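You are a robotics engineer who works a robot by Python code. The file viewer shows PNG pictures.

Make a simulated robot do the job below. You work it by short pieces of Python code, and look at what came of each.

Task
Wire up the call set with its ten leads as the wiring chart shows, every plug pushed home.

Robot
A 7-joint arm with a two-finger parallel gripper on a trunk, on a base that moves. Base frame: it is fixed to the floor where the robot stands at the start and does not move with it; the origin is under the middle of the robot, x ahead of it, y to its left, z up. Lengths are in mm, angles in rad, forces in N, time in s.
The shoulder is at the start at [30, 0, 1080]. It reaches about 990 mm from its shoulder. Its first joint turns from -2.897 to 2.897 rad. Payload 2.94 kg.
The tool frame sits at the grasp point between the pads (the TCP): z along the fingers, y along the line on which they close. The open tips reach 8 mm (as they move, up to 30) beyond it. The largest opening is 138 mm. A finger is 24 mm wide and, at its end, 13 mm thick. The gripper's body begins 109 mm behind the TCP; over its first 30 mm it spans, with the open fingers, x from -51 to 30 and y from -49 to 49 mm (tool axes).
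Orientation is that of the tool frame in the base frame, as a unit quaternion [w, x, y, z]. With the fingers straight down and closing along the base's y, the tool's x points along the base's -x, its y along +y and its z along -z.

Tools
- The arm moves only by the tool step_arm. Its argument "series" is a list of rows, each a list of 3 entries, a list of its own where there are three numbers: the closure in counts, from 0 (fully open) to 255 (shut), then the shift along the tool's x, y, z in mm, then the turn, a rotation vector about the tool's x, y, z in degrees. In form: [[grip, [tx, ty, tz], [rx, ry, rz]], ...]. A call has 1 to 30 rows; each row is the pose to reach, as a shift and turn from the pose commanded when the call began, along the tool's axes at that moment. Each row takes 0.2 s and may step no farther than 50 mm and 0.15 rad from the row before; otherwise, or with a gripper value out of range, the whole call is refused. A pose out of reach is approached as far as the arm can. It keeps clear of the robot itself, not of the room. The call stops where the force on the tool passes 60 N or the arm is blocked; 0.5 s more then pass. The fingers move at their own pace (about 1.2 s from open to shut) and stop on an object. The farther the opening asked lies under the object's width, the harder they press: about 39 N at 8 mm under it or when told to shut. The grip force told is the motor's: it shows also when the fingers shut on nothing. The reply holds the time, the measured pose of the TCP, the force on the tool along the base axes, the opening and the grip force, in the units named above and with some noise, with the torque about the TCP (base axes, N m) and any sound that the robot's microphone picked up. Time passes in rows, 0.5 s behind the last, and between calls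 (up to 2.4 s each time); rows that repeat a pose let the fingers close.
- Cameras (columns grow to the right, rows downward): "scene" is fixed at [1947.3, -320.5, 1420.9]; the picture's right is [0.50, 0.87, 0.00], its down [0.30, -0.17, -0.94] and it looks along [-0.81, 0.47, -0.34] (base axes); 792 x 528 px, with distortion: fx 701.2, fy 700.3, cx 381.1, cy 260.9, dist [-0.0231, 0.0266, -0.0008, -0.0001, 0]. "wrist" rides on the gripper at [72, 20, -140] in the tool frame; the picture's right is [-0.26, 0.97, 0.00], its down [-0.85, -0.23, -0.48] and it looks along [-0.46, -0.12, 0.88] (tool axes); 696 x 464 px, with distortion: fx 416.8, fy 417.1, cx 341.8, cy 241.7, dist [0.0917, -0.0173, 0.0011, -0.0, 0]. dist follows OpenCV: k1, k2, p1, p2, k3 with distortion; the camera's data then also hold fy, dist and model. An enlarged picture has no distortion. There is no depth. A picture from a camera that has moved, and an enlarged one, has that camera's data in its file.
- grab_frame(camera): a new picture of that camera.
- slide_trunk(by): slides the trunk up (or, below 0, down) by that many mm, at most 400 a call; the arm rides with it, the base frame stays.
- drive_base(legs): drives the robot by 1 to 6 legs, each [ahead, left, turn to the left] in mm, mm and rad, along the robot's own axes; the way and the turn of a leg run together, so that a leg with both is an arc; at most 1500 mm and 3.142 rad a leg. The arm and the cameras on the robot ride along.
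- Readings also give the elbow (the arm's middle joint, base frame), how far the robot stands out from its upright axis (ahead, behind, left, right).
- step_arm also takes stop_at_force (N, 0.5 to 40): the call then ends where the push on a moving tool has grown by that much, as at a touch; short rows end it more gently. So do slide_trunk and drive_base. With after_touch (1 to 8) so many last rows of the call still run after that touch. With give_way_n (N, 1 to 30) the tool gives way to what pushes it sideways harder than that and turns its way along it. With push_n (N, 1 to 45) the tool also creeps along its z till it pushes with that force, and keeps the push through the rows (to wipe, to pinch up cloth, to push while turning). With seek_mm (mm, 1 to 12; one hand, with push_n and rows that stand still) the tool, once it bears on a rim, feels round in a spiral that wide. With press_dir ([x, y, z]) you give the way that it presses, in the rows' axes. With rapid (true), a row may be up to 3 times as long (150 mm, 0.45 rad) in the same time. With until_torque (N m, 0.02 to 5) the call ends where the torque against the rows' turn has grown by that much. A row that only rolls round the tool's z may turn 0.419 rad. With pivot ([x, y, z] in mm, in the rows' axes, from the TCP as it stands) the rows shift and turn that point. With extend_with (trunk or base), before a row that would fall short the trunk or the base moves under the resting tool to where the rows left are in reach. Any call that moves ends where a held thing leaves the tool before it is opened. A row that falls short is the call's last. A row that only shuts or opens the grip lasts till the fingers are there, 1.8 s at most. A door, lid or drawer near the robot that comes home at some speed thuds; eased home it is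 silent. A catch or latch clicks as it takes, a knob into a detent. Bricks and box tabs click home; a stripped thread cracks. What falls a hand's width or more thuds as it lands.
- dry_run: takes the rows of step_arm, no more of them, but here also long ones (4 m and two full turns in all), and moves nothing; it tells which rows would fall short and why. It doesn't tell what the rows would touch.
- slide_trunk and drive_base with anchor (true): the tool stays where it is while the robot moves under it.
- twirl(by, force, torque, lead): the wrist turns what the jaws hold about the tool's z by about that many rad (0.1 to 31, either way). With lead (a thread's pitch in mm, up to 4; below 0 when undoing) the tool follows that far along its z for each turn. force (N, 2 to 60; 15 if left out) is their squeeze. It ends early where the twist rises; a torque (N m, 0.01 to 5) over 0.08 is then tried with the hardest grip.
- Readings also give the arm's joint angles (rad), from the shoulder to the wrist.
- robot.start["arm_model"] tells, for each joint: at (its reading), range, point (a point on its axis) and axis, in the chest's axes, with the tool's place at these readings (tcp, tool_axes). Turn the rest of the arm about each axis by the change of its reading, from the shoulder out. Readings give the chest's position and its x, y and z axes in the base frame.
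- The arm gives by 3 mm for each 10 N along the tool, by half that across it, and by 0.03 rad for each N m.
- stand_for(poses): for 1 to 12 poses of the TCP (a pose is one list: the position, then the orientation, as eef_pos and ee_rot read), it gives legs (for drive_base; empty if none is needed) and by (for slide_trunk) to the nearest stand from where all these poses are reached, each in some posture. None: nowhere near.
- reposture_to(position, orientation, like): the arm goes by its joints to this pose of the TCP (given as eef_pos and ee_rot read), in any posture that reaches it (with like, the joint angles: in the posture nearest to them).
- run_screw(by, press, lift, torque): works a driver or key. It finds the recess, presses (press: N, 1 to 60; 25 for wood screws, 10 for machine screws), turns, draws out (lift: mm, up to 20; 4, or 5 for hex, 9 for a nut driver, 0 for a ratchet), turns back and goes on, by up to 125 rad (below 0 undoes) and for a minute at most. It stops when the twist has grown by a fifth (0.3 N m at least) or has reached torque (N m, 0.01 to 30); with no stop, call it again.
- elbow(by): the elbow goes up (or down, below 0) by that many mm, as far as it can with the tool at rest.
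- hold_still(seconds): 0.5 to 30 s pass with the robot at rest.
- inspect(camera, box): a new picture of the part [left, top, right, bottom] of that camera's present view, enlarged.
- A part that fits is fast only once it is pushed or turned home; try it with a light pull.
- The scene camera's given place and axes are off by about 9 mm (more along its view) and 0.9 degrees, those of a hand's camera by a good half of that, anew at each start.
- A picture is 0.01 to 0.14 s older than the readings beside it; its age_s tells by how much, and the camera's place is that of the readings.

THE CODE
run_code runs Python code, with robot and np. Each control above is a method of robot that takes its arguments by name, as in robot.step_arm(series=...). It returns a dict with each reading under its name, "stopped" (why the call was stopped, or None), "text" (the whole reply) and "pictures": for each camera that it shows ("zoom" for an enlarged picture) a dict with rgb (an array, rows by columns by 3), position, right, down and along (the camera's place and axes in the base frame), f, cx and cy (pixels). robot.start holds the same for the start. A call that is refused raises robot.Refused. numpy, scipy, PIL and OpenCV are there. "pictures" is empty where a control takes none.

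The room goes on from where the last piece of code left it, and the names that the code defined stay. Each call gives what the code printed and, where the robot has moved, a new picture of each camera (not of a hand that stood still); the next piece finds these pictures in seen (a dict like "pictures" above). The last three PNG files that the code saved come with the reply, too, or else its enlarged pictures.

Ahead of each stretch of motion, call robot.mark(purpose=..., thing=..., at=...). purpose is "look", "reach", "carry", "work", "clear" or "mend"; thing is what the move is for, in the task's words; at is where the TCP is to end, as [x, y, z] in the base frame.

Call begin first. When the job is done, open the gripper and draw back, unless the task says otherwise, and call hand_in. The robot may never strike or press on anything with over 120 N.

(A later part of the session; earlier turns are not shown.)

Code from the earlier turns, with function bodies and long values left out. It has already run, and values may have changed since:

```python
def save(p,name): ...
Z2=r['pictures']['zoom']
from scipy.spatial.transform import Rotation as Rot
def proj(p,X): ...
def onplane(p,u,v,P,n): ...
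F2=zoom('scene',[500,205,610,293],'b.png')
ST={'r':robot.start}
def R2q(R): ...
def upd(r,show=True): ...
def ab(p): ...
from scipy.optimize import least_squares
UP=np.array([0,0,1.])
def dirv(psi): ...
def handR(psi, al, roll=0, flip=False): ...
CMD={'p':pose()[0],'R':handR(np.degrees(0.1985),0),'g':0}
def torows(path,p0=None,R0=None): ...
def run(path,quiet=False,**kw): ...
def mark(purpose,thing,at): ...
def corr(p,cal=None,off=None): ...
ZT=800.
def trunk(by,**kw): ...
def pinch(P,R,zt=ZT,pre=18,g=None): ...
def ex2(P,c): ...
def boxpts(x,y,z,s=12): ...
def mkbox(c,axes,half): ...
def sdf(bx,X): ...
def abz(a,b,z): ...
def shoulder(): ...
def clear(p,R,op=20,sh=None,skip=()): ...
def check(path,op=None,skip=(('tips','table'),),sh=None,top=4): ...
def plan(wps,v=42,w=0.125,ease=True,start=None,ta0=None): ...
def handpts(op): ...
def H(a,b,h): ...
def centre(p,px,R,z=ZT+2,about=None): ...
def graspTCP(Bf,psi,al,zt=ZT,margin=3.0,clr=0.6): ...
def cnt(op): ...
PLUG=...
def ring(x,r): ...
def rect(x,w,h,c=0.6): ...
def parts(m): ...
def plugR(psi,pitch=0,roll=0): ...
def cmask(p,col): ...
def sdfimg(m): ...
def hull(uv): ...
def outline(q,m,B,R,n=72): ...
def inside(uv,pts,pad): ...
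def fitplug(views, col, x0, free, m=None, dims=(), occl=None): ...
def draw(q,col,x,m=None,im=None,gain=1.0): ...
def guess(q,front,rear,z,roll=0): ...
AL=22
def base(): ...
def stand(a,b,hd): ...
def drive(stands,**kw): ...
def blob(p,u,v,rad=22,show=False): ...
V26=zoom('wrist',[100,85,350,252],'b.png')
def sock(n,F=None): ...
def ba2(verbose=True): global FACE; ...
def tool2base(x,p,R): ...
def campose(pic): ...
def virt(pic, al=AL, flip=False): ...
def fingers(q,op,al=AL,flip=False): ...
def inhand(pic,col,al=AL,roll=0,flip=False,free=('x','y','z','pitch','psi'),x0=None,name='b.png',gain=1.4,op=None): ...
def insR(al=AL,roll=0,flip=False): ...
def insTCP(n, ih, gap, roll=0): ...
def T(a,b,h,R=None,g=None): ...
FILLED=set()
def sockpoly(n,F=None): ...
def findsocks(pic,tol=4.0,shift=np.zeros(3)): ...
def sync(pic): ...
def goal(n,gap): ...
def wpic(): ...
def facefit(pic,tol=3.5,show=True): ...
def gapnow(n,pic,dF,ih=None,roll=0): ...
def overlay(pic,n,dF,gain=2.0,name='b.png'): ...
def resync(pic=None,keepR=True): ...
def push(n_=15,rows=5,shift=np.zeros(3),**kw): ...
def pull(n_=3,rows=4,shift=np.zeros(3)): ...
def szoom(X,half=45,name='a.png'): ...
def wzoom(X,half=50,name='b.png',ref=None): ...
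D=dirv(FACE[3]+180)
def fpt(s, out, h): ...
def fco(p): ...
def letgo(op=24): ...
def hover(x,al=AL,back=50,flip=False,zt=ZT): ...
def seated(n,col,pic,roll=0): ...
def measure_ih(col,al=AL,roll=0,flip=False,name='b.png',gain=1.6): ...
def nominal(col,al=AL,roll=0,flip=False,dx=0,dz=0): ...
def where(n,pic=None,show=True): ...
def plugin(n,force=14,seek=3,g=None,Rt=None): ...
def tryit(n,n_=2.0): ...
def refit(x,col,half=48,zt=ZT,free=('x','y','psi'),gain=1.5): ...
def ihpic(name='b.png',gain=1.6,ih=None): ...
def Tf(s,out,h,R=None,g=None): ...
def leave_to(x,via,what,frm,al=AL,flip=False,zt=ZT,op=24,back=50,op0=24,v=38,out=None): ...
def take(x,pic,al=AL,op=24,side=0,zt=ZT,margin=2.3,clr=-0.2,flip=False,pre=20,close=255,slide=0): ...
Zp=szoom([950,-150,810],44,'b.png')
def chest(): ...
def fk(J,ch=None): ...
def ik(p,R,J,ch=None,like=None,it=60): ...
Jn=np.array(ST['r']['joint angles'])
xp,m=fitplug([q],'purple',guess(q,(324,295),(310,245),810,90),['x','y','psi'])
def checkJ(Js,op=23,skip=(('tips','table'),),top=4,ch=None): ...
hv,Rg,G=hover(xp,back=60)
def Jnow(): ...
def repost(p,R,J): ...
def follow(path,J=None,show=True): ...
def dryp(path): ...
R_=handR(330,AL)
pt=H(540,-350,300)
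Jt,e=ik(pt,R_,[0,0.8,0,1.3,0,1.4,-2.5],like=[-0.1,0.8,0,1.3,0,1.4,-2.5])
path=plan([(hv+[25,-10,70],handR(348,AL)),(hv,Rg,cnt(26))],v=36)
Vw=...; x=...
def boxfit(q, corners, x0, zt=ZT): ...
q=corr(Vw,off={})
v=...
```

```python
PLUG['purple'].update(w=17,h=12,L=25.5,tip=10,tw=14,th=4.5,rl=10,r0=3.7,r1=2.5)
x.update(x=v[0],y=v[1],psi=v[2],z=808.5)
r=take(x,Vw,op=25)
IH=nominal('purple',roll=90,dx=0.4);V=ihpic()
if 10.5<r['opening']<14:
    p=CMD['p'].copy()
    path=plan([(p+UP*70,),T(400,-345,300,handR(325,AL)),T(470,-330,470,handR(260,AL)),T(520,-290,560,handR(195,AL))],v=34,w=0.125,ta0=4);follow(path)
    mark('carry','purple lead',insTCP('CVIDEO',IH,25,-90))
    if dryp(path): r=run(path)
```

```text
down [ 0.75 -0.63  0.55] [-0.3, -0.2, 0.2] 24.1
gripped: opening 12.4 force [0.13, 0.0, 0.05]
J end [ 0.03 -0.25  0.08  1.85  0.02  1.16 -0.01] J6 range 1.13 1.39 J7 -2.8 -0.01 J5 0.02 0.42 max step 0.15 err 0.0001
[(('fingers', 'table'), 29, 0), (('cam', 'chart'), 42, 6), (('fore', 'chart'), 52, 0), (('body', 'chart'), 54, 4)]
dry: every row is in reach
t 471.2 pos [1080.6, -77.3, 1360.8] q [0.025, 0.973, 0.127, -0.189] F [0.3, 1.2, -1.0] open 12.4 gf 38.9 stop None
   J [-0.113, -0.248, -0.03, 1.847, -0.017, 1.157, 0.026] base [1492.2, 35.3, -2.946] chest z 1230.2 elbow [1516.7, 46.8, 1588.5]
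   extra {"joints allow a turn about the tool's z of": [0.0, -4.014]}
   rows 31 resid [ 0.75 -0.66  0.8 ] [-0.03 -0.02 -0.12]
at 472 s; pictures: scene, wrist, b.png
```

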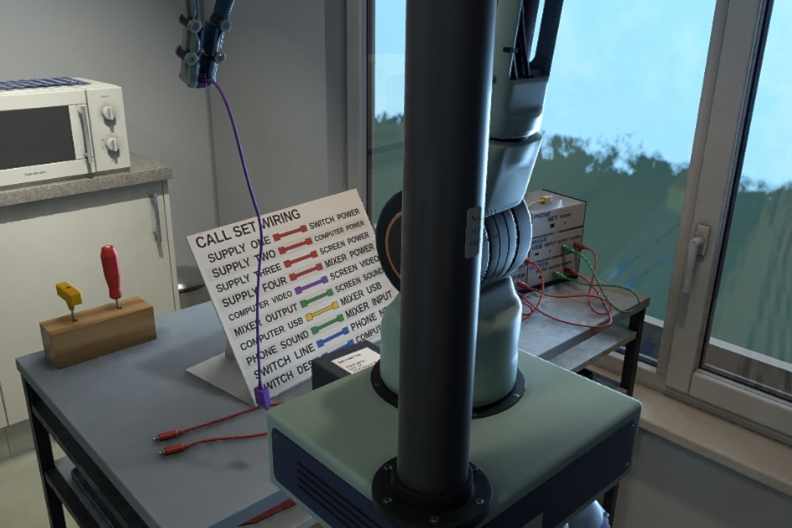

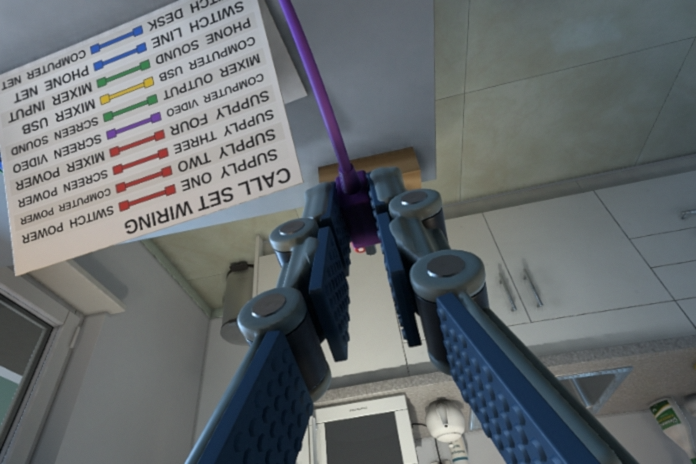

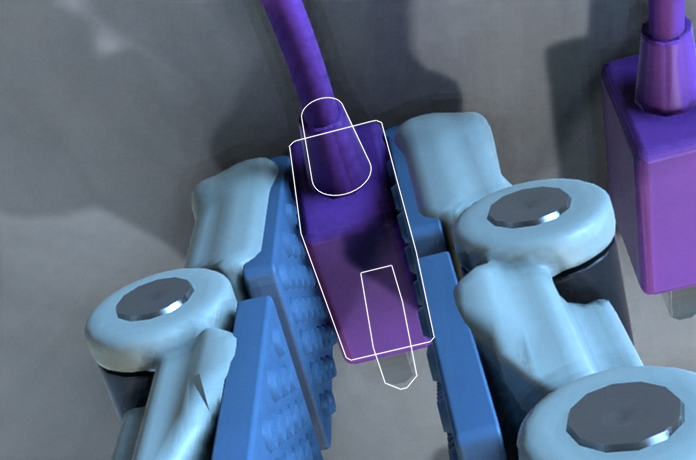

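```python
r=drive([stand(1002,222,180)])
```

```text
legs [[-54.46, -484.49, 0.0]]
t 478.8 pos [1035.3, 411.1, 1359.7] q [0.025, 0.973, 0.132, -0.189] F [0.4, -0.3, 0.1] open 12.4 gf 39.0 stop None
   J [-0.246, -0.251, -0.134, 1.847, -0.058, 1.159, 0.061] base [1445.9, 528.1, -2.93] chest z 1230.4 elbow [1464.1, 551.0, 1585.6]
   at [999. 230.] -179.4 cmd resid [-0.09  1.53 -0.3 ] [449.0, 283.0, 283.0, 283.0]
at 479 s; pictures: scene, wrist
```

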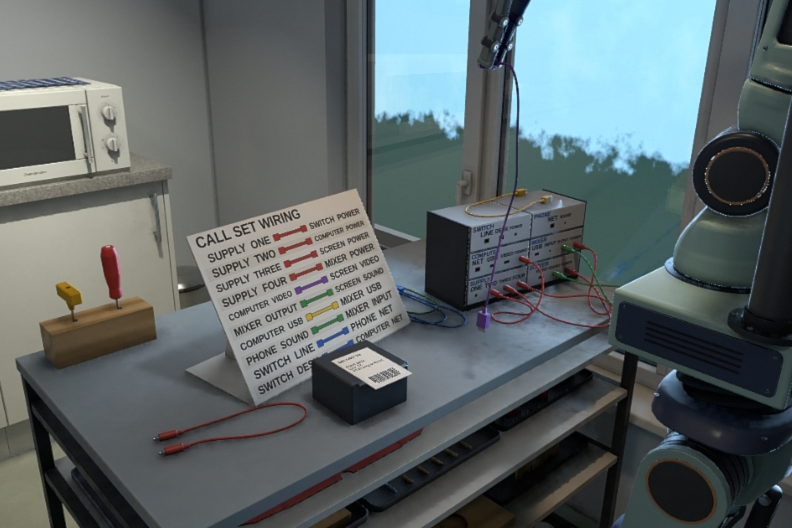

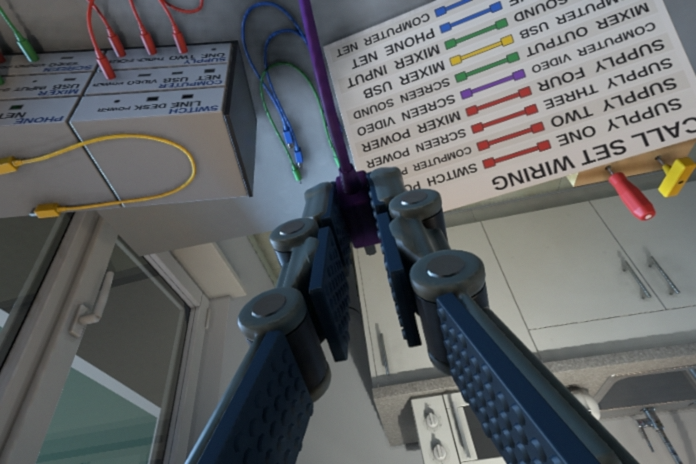

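```python
W30=seen['wrist']
r=trunk(-85);print(r['stands out'])
r=robot.hold_still(seconds=2.5);upd(r,False)
Zs=robot.inspect(camera='scene',box=[430,320,560,407])['pictures']['zoom'];save(Zs,'a.png')
```

```text
t 483.9 pos [1037.1, 411.3, 1275.9] q [0.026, 0.972, 0.133, -0.19] F [-0.5, 0.6, -0.3] open 12.4 gf 38.6 stop None
   J [-0.246, -0.251, -0.134, 1.852, -0.058, 1.155, 0.061] base [1445.9, 528.2, -2.93] chest z 1146.8 elbow [1467.8, 550.9, 1506.9]
[450.0, 283.0, 283.0, 283.0]
at 487 s; pictures: scene, wrist, a.png
```

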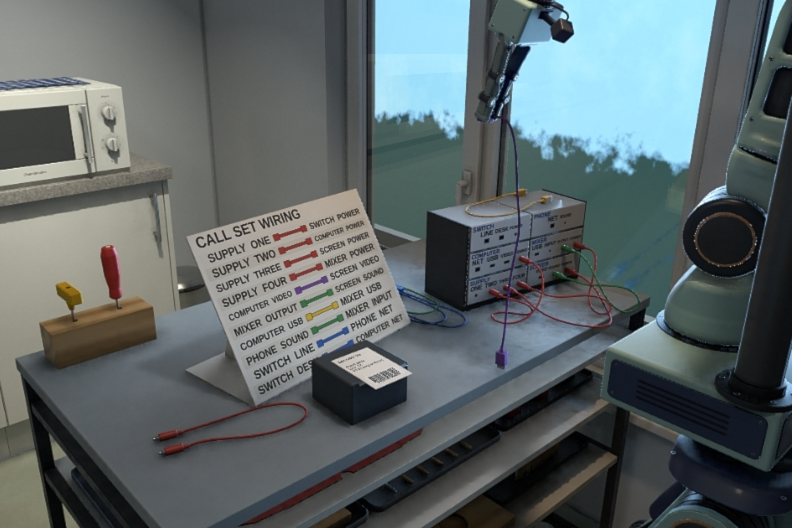

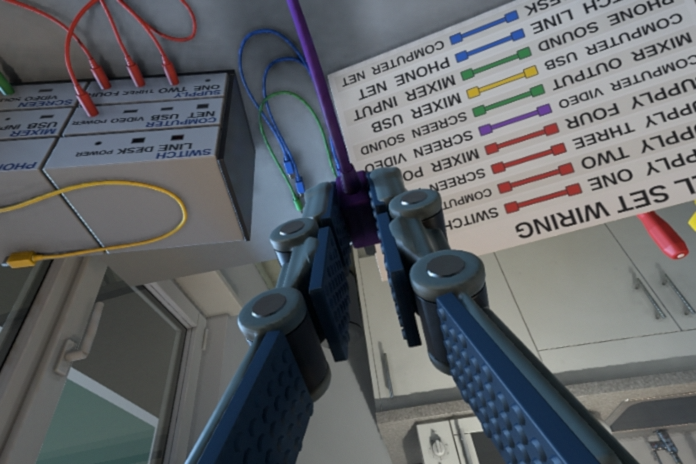

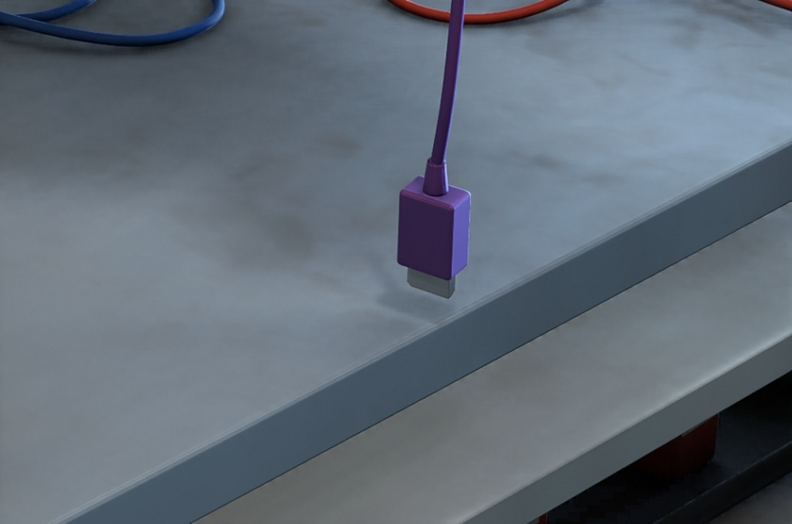

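```python
IH=nominal('purple',roll=90,dx=0.6)
Ri=insR();Rr=insR(AL,-90);hv=insTCP('CVIDEO',IH,27,-90);print(ab(hv),hv)
p1=plan([T(480,58,484,handR(188,AL))],v=20,ta0=5)
p2=plan([T(480,72,460),T(483,130,438),T(490,230,385,Ri),T(500,330,290,insR(AL,-25)),T(505,400,185,insR(AL,-70)),(hv-D*8+UP*30,Rr),(hv,Rr)],v=27,w=0.11,start=p1[-1])
Js=follow(p1+p2);print(Js[::6]);dryp(p1+p2+[(insTCP('CVIDEO',IH,0,-90),Rr,255)]);check([(insTCP('CVIDEO',IH,0,-90),Rr,cnt(24))],top=6)
```

```text
[482.58 420.43] [901.8  612.13 896.09]
J end [-0.45  1.26 -0.32  1.8  -1.43  1.28  1.44] J6 range 0.73 1.28 J7 0.06 1.44 J5 -1.46 -0.06 max step 0.18 err 0.0001
[(('tips', 'set'), 30, 40), (('fingers', 'set'), 38, 40), (('fore', 'table'), 44, 40), (('body', 'table'), 47, 40)]
[[-0.25 -0.24 -0.13  1.84 -0.06  1.16  0.06]
 [-0.29 -0.08 -0.01  1.68 -0.11  1.17  0.31]
 [-0.36  0.12  0.06  1.45 -0.2   1.24  0.52]
 [-0.24  0.03 -0.02  1.7  -0.13  1.05  0.34]
 [-0.12  0.03 -0.14  1.95 -0.22  0.8   0.22]
 [-0.31  0.32 -0.22  2.14 -1.16  0.81  0.99]
 [-0.47  0.95 -0.32  2.03 -1.46  1.18  1.42]]
dry: every row is in reach
1 rows, reach 516 [(('tips', 'set'), 3, 0), (('fingers', 'set'), 11, 0), (('body', 'set'), 31, 0), (('arm', 'table'), 41, 0), (('body', 'table'), 47, 0), (('cam', 'table'), 52, 0)]
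at 487 s; pictures: scene, wrist
```

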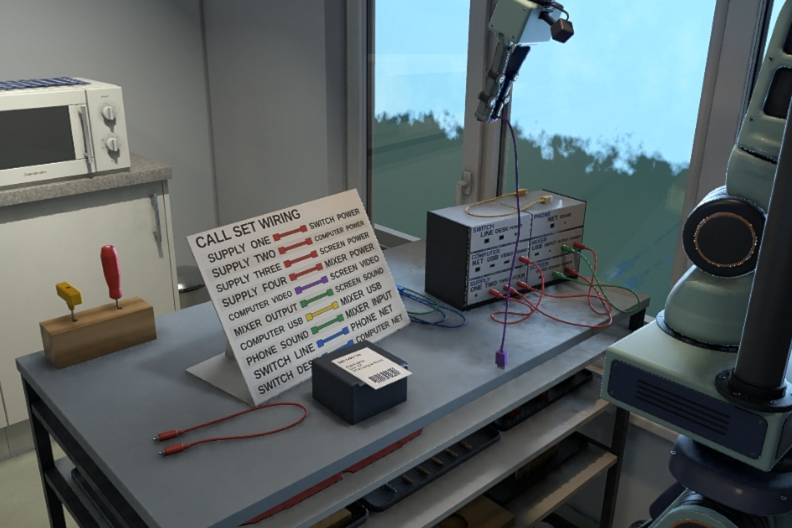

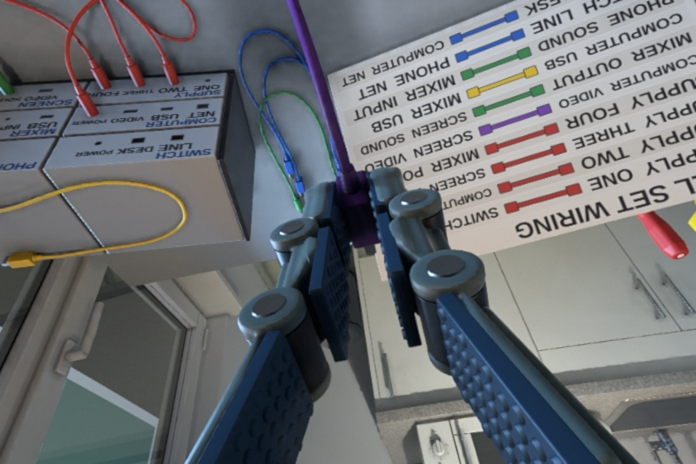

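```python
mark('carry','purple plug to COMPUTER VIDEO',hv)
r=run(p1,quiet=True);r=run(p2)
g,pic=where('CVIDEO');V=ihpic('c.png')
def rollerr(pic):
    R=campose(pic)[1];return np.degrees(Rot.from_matrix(R@CMD['R'].T).as_rotvec())
print(rollerr(pic))
Zs=szoom(H(520,110,5),44)
```

```text
t 496.0 pos [903.4, 614.5, 894.9] q [-0.689, 0.69, 0.155, -0.158] F [-0.6, -0.2, 1.5] open 12.9 gf 39.3 stop None
   J [-0.449, 1.267, -0.328, 1.801, -1.426, 1.271, 1.447] base [1445.9, 528.2, -2.93] chest z 1146.8 elbow [1128.9, 312.7, 1220.9]
   extra {"joints allow a turn about the tool's z of": [1.571, -4.363]}
   rows 27 resid [ 1.6   2.37 -1.19] [-0.13  0.22 -0.33]
face shift (in,left,up) [-0.76 -0.87  1.7 ] ['CUSB', 'CVIDEO', 'SWPOWER', 'SVIDEO', 'PNET', 'PSOUND'] max px 0.44
gap,left,up [27.73 -2.94 -2.79]
[-0.12  0.12 -0.35]
at 496 s; pictures: scene, wrist, c.png, a.png
```

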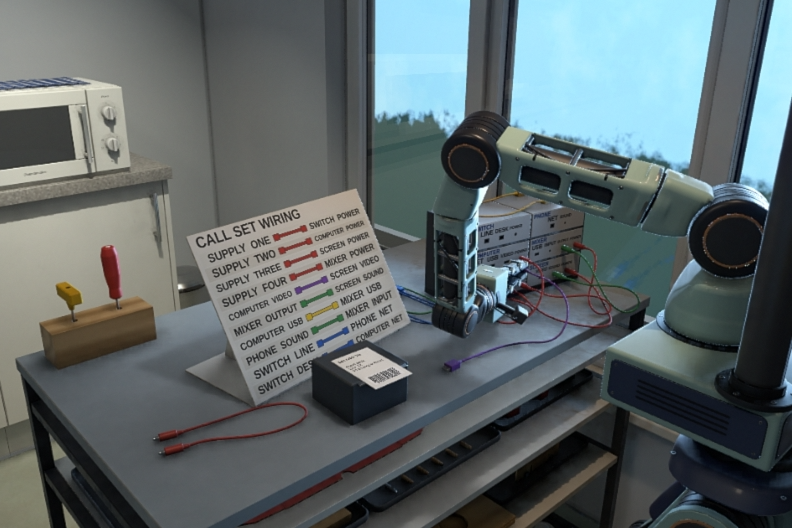

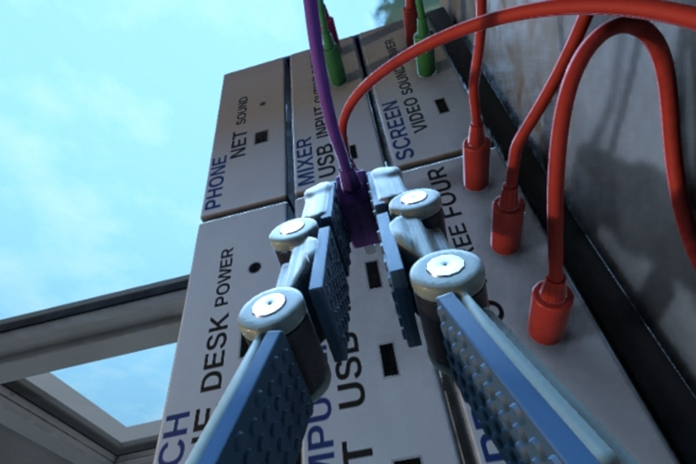

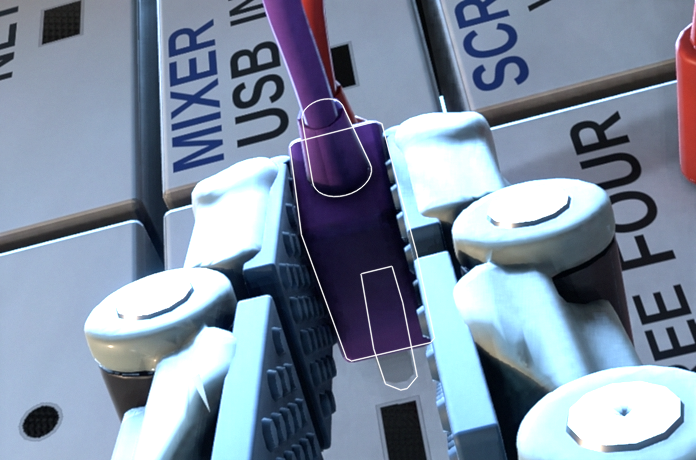

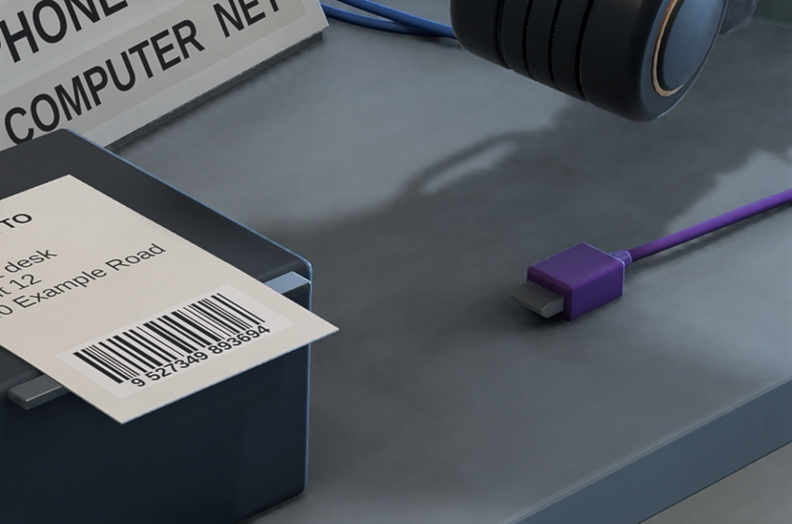

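```python
PLUG['purple']['tip']=11;Zs_p=Zs
r,g=plugin('CVIDEO',g=g,force=16)
if g[0]<3: r,g=tryit('CVIDEO')
V=ihpic('c.png')
```

```text
t 500.7 F [3.3, -0.8, 2.3] ['heard: snap', 'stopped in row 5: it sank and bears again, or is held from two sides; the commanded pose is now the measured one']
gap,left,up [ 0.42  0.59 -0.31]
pull: F [-2.3, 0.5, 2.1] [-2.07, 0.07, 2.69] None
too few sockets []
gap,left,up [ 1.59 -2.42  2.7 ]
at 502 s; pictures: scene, wrist, c.png
```

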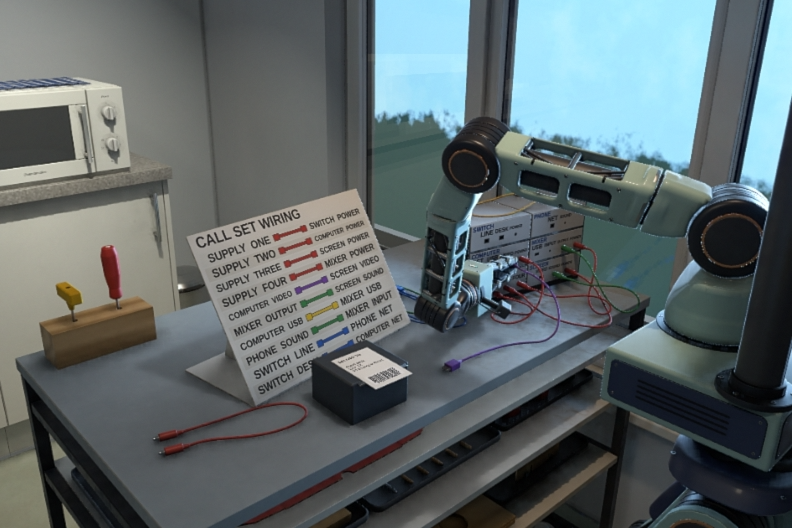

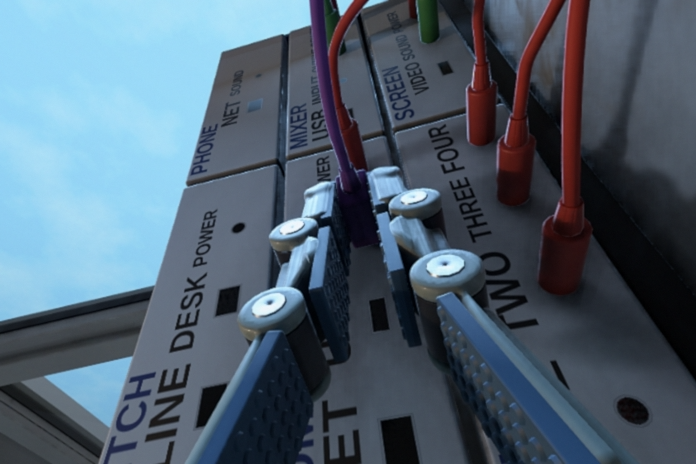

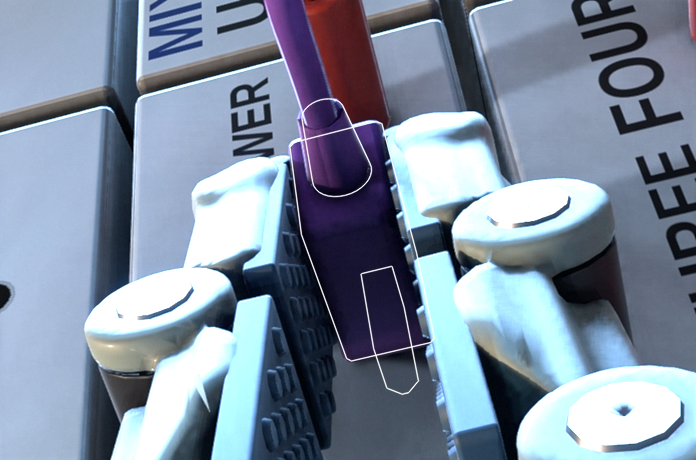

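```python
FILLED.add('CVIDEO')
q=corr(Zs_p);x,_=fitplug([q],'purple',guess(q,(548,293),(604,271),806),['x','y','psi']);print(ab([x['x'],x['y']]))
def leave_to(x,via,what,frm,al=AL,flip=False,zt=ZT,op=24,back=50,op0=24,v=38,out=None):
    hv,Rg,G=hover(x,al,back,flip,zt);resync();p=CMD['p'].copy()
    wps=[(p-CMD['R'][:,2]*25-D*9 if out is None else p+out,)]+via+[(hv,Rg,cnt(op))]
    path=plan(wps,v=v,start=(p,CMD['R'],cnt(op0)));Js=follow(path+[(G,Rg,cnt(op))])
    if not dryp(path+[(G,Rg,cnt(op))]) or np.abs(Js[:,5]).min()<0.15: print('NOT RUN');return None
    mark('clear','plug in '+frm,wps[0][0]);run([(p,CMD['R'],cnt(op0))],quiet=True)
    mark('reach',what,G);return run(path)
r=leave_to(x,[Tf(10,75,170,insR(AL,-62)),Tf(-110,115,190,handR(225,AL,-15))],'second plug of the purple lead','COMPUTER VIDEO',op=30)
if r: x,Vw=refit(x,'purple',half=55)
```

```text
purple {'x': 1040.7, 'y': 342.9, 'z': 806.0, 'psi': -77.5, 'pitch': 0.0, 'roll': 0.0} {} median err 0.16, inliers 100%
[565.16 128.98]
J end [ 0.72  0.89  0.77  2.1  -0.48  0.43 -1.28] J6 range 0.17 1.34 J7 -1.32 1.37 J5 -1.42 -0.1 max step 0.51 err 0.0001
[(('tips', 'set'), 10, 0), (('fingers', 'set'), 17, 0), (('fingers', 'table'), 25, 25), (('body', 'set'), 36, 0)]
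dry: every row is in reach
t 507.9 pos [1033.9, 373.5, 881.6] q [0.152, 0.616, 0.763, -0.121] F [0.1, 0.1, -0.2] open 28.3 gf 0.1 stop None
   J [0.78, 0.771, 0.831, 2.107, -0.311, 0.525, -1.4] base [1445.9, 528.2, -2.93] chest z 1146.4 elbow [1179.6, 645.9, 1386.8]
   extra {"joints allow a turn about the tool's z of": [5.585, -2.269]}
   rows 25 resid [ 0.4  -2.15  1.07] [-0.37 -0.23 -0.26]
purple {'x': 1040.7, 'y': 346.2, 'z': 806.0, 'psi': -74.9, 'pitch': 0.0, 'roll': 0.0} {} median err 0.29, inliers 74%
at 508 s; pictures: scene, wrist, b.png
```

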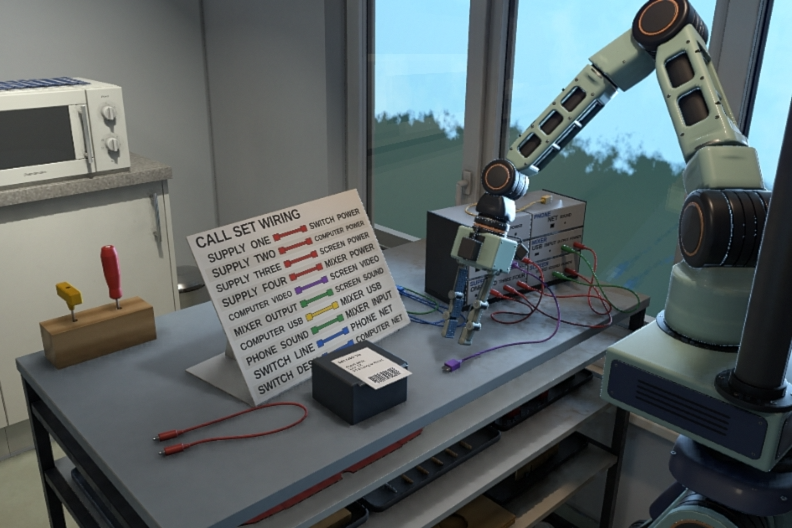

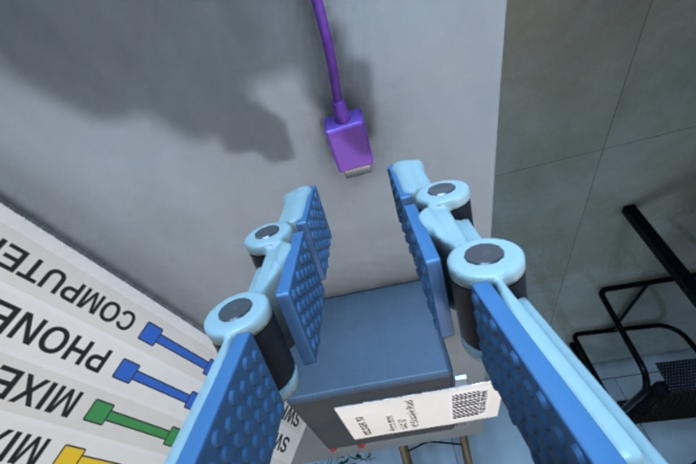

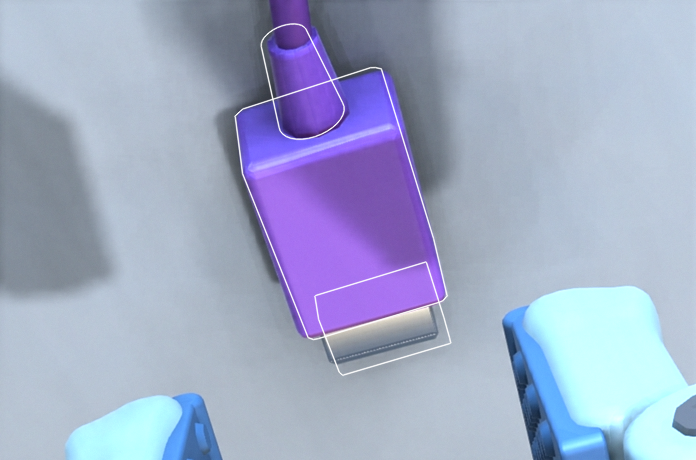

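```python
x,m=fitplug([corr(Vw,off={})],'purple',x,['x','y','psi'],dims=['w']);PLUG['purple'].update(w=17.6,tip=10)
r=take(x,Vw,op=30)
IH=nominal('purple',dx=0.4)
if 16<r['opening']<20:
    Ri=insR();hv=insTCP('SVIDEO',IH,26);p=CMD['p'].copy()
    path=plan([(p+UP*55+[0,10,0],),Tf(-20,140,190,handR(238,AL)),Tf(165,125,185,handR(192,AL)),(hv-D*18+UP*30,Ri),(hv,)],v=32,w=0.11);Js=follow(path)
    if dryp(path):
        mark('carry','plug to SCREEN VIDEO',hv);r=run(path)
        g,pic=where('SVIDEO');V=ihpic('c.png')
```

```text
purple {'x': 1040.2, 'y': 346.1, 'z': 806.0, 'psi': -77.1, 'pitch': 0.0, 'roll': 0.0} {'w': 17.9} median err 0.07, inliers 98%
down [0.29 0.13 1.55] [0.7, -0.1, -0.5] 28.3
gripped: opening 18.4 force [0.25, -0.05, 0.14]
J end [ 0.98  0.77  0.34  1.83 -0.05  0.25 -0.58] J6 range 0.25 0.62 J7 -1.43 -0.58 J5 -0.37 0.09 max step 0.1 err 0.0
[(('tips', 'set'), 28, 23), (('fingers', 'table'), 32, 0), (('fingers', 'set'), 37, 23), (('body', 'set'), 44, 23)]
dry: every row is in reach
t 515.5 pos [892.8, 749.6, 861.4] q [0.01, 0.982, 0.029, -0.188] F [0.1, -0.2, -0.2] open 18.4 gf 39.1 stop None
   J [0.972, 0.768, 0.33, 1.833, -0.019, 0.258, -0.599] base [1445.9, 528.2, -2.93] chest z 1146.4 elbow [1214.0, 705.0, 1380.5]
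   extra {"joints allow a turn about the tool's z of": [4.538, -3.316]}
   rows 24 resid [ 1.58  0.17 -0.73] [-0.48 -0.34 -0.43]
face shift (in,left,up) [-2.54 -0.45 -0.8 ] ['SVIDEO', 'MINPUT'] max px 0.11
gap,left,up [26.38  0.13 -1.36]
at 515 s; pictures: scene, wrist, c.png
```

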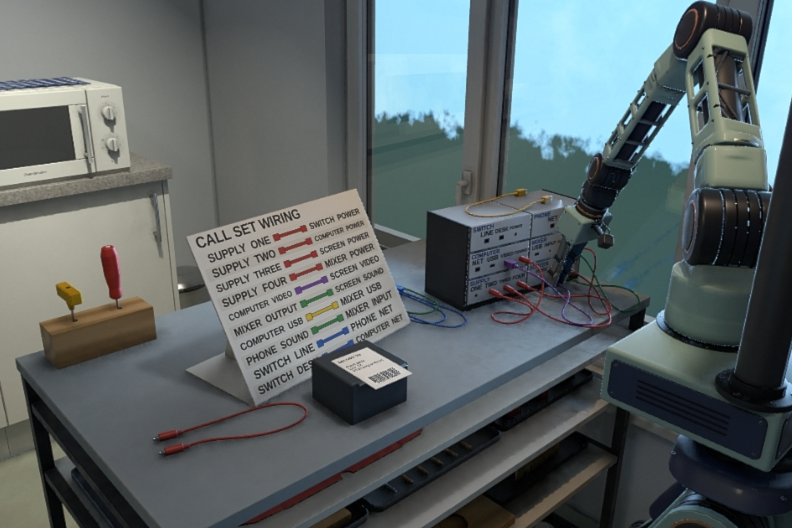

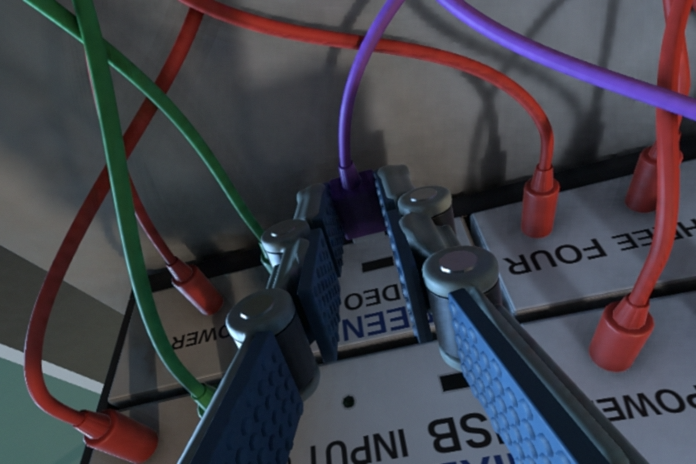

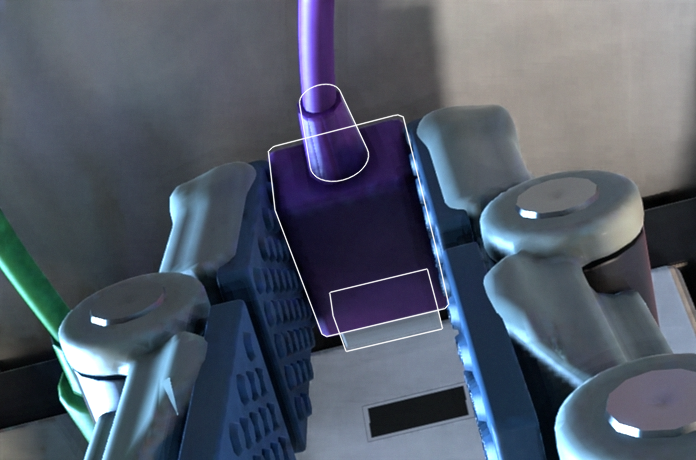

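```python
PLUG['purple']['w']=18
r,g=plugin('SVIDEO',g=g,force=16)
if g[0]<3: r,g=tryit('SVIDEO')
Zs=szoom([760,790,1000],44)
q=corr(Z2)
print([onplane(q,u,v,sock('ONE'),D)[2].round(1) for u,v in [(300,167),(400,146),(470,131),(560,110),(660,90)]])
print([onplane(corr(F2),u,v,sock('ONE'),D)[2].round(1) for u,v in [(100,86),(240,57),(300,46),(450,14)]])
```

```text
t 519.8 F [3.4, -0.6, 2.9] ['heard: snap', 'stopped in row 5: it sank and bears again, or is held from two sides; the commanded pose is now the measured one']
too few sockets []
gap,left,up [ 1.86 -0.06  3.06]
pull: F [-3.2, 0.4, 0.3] [-2.16, 0.07, 1.5] None
too few sockets []
gap,left,up [1.77 0.05 2.02]
[np.float64(994.1), np.float64(993.8), np.float64(993.8), np.float64(994.8), np.float64(993.9)]
[np.float64(994.6), np.float64(994.2), np.float64(993.5), np.float64(993.4)]
at 521 s; pictures: scene, wrist, a.png
```

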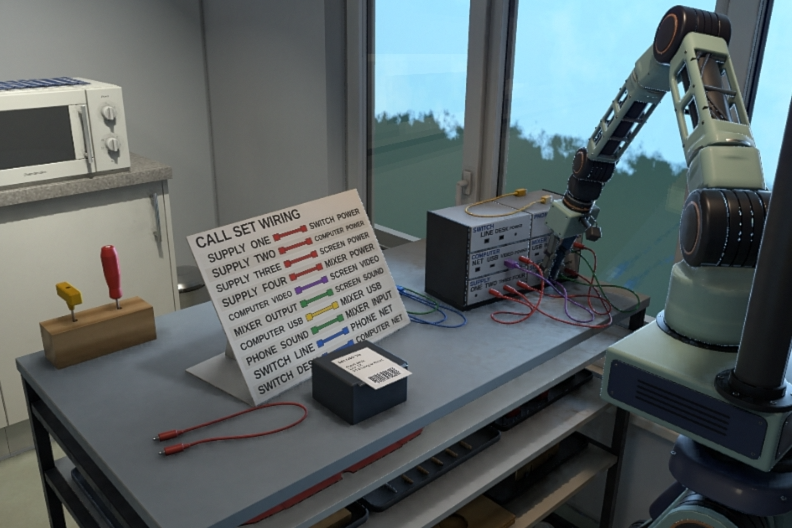

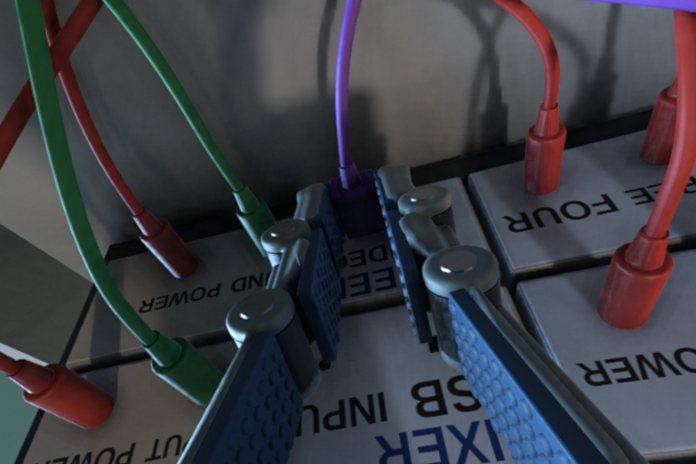

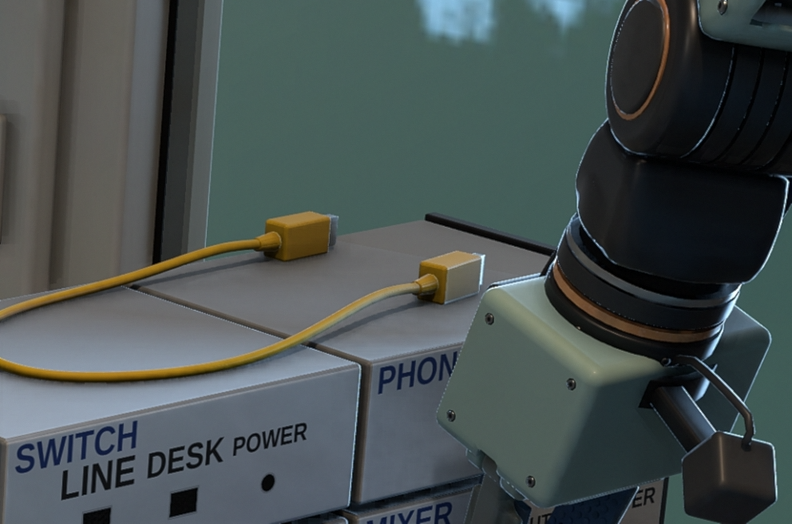

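```python
FILLED.add('SVIDEO');ZTOP=994.
PLUG['yellow'].update(w=16,h=12,L=25.5,tip=12,tw=12,th=4.5,rl=10,r0=3.7,r1=2.5)
q=corr(Zs);x,_=fitplug([q],'yellow',guess(q,(468,273),(433,282),ZTOP+8,90),['x','y','psi'])
x2,_=fitplug([corr(V26)],'yellow',guess(corr(V26),(193,368),(232,356),ZTOP+8,90),['x','y','psi'])
x.update(x=(x['x']+x2['x'])/2,y=(x['y']+x2['y'])/2,psi=(x['psi']+x2['psi'])/2)
r=leave_to(x,[Tf(198,75,200,handR(175,AL)),Tf(205,20,280,handR(140,AL))],'yellow lead','SCREEN VIDEO',zt=ZTOP,op=26,op0=28,back=45)
if r:
    x,Vw=refit(x,'yellow',half=55)
    x_,m=fitplug([corr(Vw,off={})],'yellow',x,['x','y','psi'],dims=['w','h'])
    Zs=szoom(fpt(150,20,70),44)
    for n in ('CVIDEO','SVIDEO'): seated(n,'purple',Zs)
```

```text
yellow {'x': 775.3, 'y': 793.6, 'z': 1002.0, 'psi': 136.0, 'pitch': 0.0, 'roll': 90.0} {} median err 0.90, inliers 42%
yellow {'x': 786.8, 'y': 801.2, 'z': 1002.0, 'psi': 103.7, 'pitch': 0.0, 'roll': 90.0} {} median err 0.21, inliers 80%
J end [ 0.4   0.73 -0.15  1.27 -0.21  0.87  0.87] J6 range 0.35 0.96 J7 -0.55 0.87 J5 -0.21 0.06 max step 0.19 err 0.0
[(('tips', 'set'), -3, 14), (('fingers', 'set'), 18, 0), (('body', 'set'), 20, 0), (('fingers', 'table'), 64, 0)]
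dry: every row is in reach
t 524.8 pos [798.0, 771.3, 1069.9] q [-0.096, 0.85, -0.493, -0.16] F [-0.3, -0.1, -0.5] open 25.3 gf 0.1 stop None
   J [0.389, 0.684, -0.164, 1.229, -0.187, 0.972, 0.841] base [1445.9, 528.2, -2.93] chest z 1146.4 elbow [1169.0, 573.6, 1405.6]
   extra {"joints allow a turn about the tool's z of": [2.793, -4.189]}
   rows 14 resid [0.73 2.16 0.18] [-0.28 -0.52 -0.13]
yellow {'x': 788.0, 'y': 801.5, 'z': 1002.0, 'psi': 103.5, 'pitch': 0.0, 'roll': 90.0} {} median err 0.10, inliers 95%
yellow {'x': 787.7, 'y': 802.3, 'z': 1002.0, 'psi': 103.8, 'pitch': 0.0, 'roll': 90.0} {'w': 14.0, 'h': 12.4} median err 0.05, inliers 100%
purple {'x': 849.6, 'y': 632.2, 'z': 895.7, 'psi': 183.9, 'pitch': 0.0, 'roll': 0.0} {} median err 0.19, inliers 79%
CVIDEO gap 0.9 up -0.3
purple {'x': 840.7, 'y': 745.9, 'z': 836.7, 'psi': 183.9, 'pitch': 0.0, 'roll': 0.0} {} median err 1.25, inliers 38%
SVIDEO gap -0.2 up 0.7
at 525 s; pictures: scene, wrist, b.png, a.png
```

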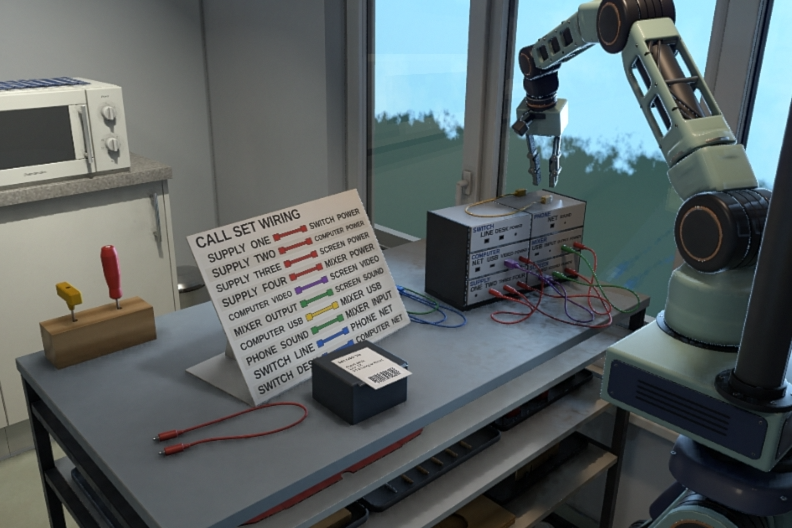

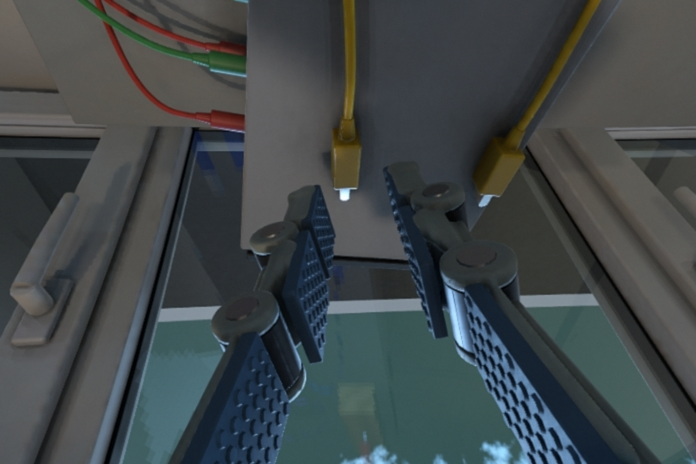

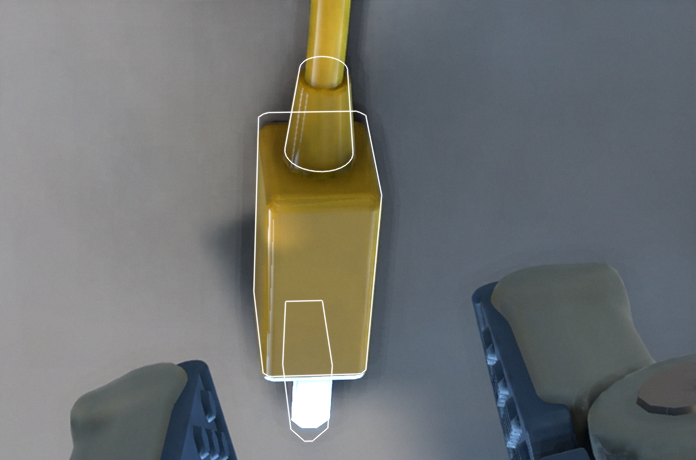

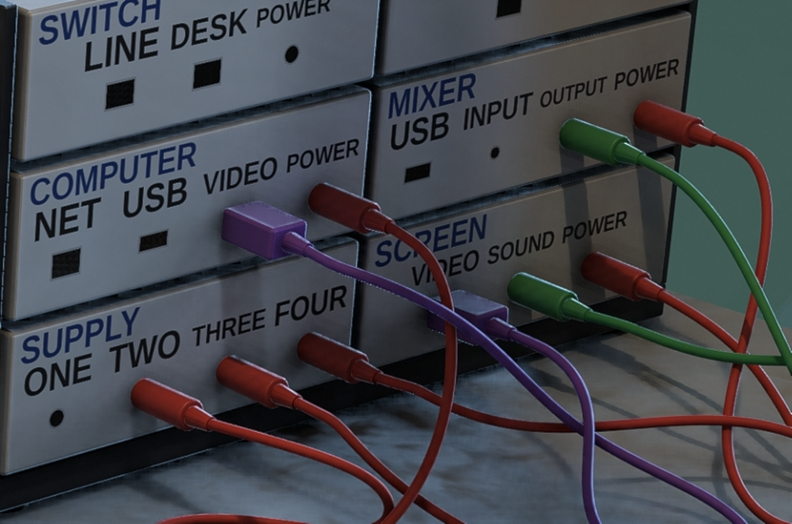

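```python
q=corr(Vw,off={})
cs={(0,-1,1):(262,380),(0,1,1):(367,378),(1,-1,1):(265,206),(1,1,1):(383,204),(1,-1,0):(258,122),(1,1,0):(367,120)}
v=boxfit(q,cs,x,zt=994.);boxfit(q,cs,x,zt=996.)
x.update(x=v[0],y=v[1],psi=v[2])
r=take(x,Vw,op=26,zt=ZTOP,clr=0.2)
IH=nominal('yellow',roll=90,dx=0.4);V=ihpic()
```

```text
x,y,psi,L,width,height [787.78 802.18 103.5   24.59  12.41  15.48] rms 0.8
x,y,psi,L,width,height [788.4  800.66 103.5   24.3   12.26  15.29] rms 0.8
down [ 0.92 -1.72  2.45] [-0.3, -0.1, 3.2] 25.3
gripped: opening 12.6 force [-0.21, -0.37, 1.66]
at 527 s; pictures: scene, wrist, b.png
```

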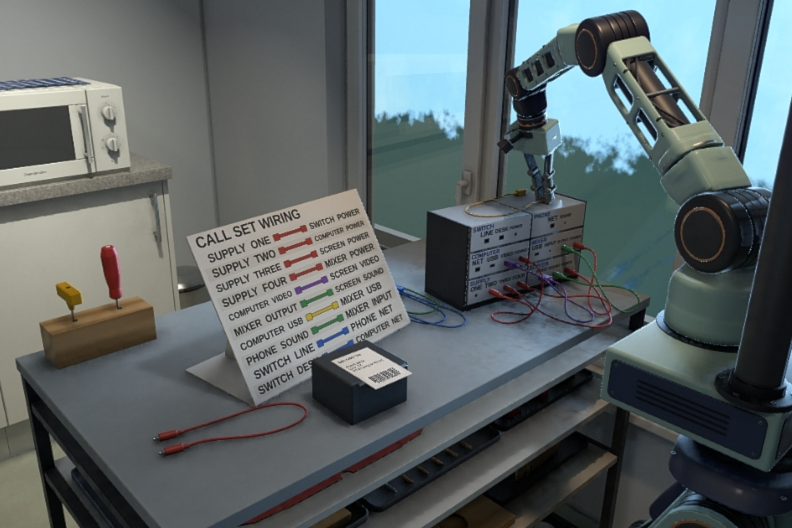

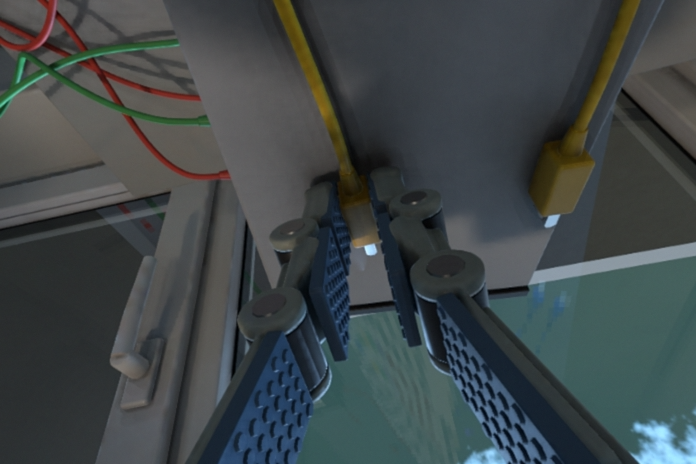

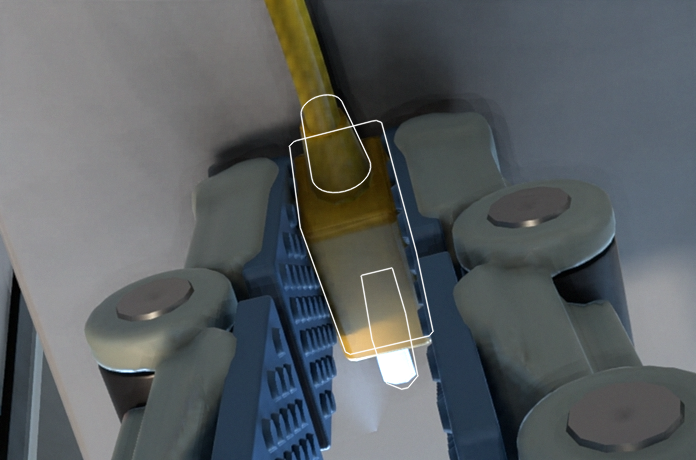

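```python
IH=nominal('yellow',roll=90,dx=1.2,dz=0.3)
p=CMD['p'].copy()
p1=plan([(p+UP*60+[2,-12,0],),T(385,520,430,handR(135,35)),T(368,455,620,handR(170,55)),T(362,440,725,handR(186,65))],v=32,w=0.11,ta0=3)
p2=plan([T(430,300,715,handR(188,55)),T(470,110,610,handR(188,32)),T(478,45,530,handR(188,AL))],v=26,w=0.1,ta0=5,start=p1[-1])
Js=follow(p1+p2)
if dryp(p1+p2):
    mark('carry','yellow lead',insTCP('CUSB',IH,27,-90))
    r=run(p1,quiet=True);r=run(p2)
    r=robot.hold_still(seconds=1.5);upd(r,False)
    Zs=szoom(H(525,70,50),48)
```

```text
J end [-0.01  0.19  0.54  1.25 -0.31  1.41  0.6 ] J6 range 0.73 1.41 J7 -0.49 1.13 J5 -0.37 0.46 max step 0.17 err 0.0001
[(('tips', 'set'), 1, 0), (('fingers', 'set'), 26, 0), (('cam', 'set'), 116, 0), (('body', 'set'), 123, 0)]
dry: every row is in reach
t 537.7 pos [970.0, 243.8, 1333.7] q [0.016, 0.98, 0.069, -0.187] F [0.3, -0.2, -0.7] open 12.6 gf 38.7 stop None
   J [-0.042, 0.199, 0.499, 1.225, -0.298, 1.426, 0.583] base [1445.9, 528.2, -2.93] chest z 1146.4 elbow [1323.9, 481.5, 1495.1]
   extra {"joints allow a turn about the tool's z of": [2.443, -3.665]}
   rows 24 resid [-2.02  0.5   3.7 ] [-0.26 -0.41  0.12]
at 540 s; pictures: scene, wrist, a.png
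```

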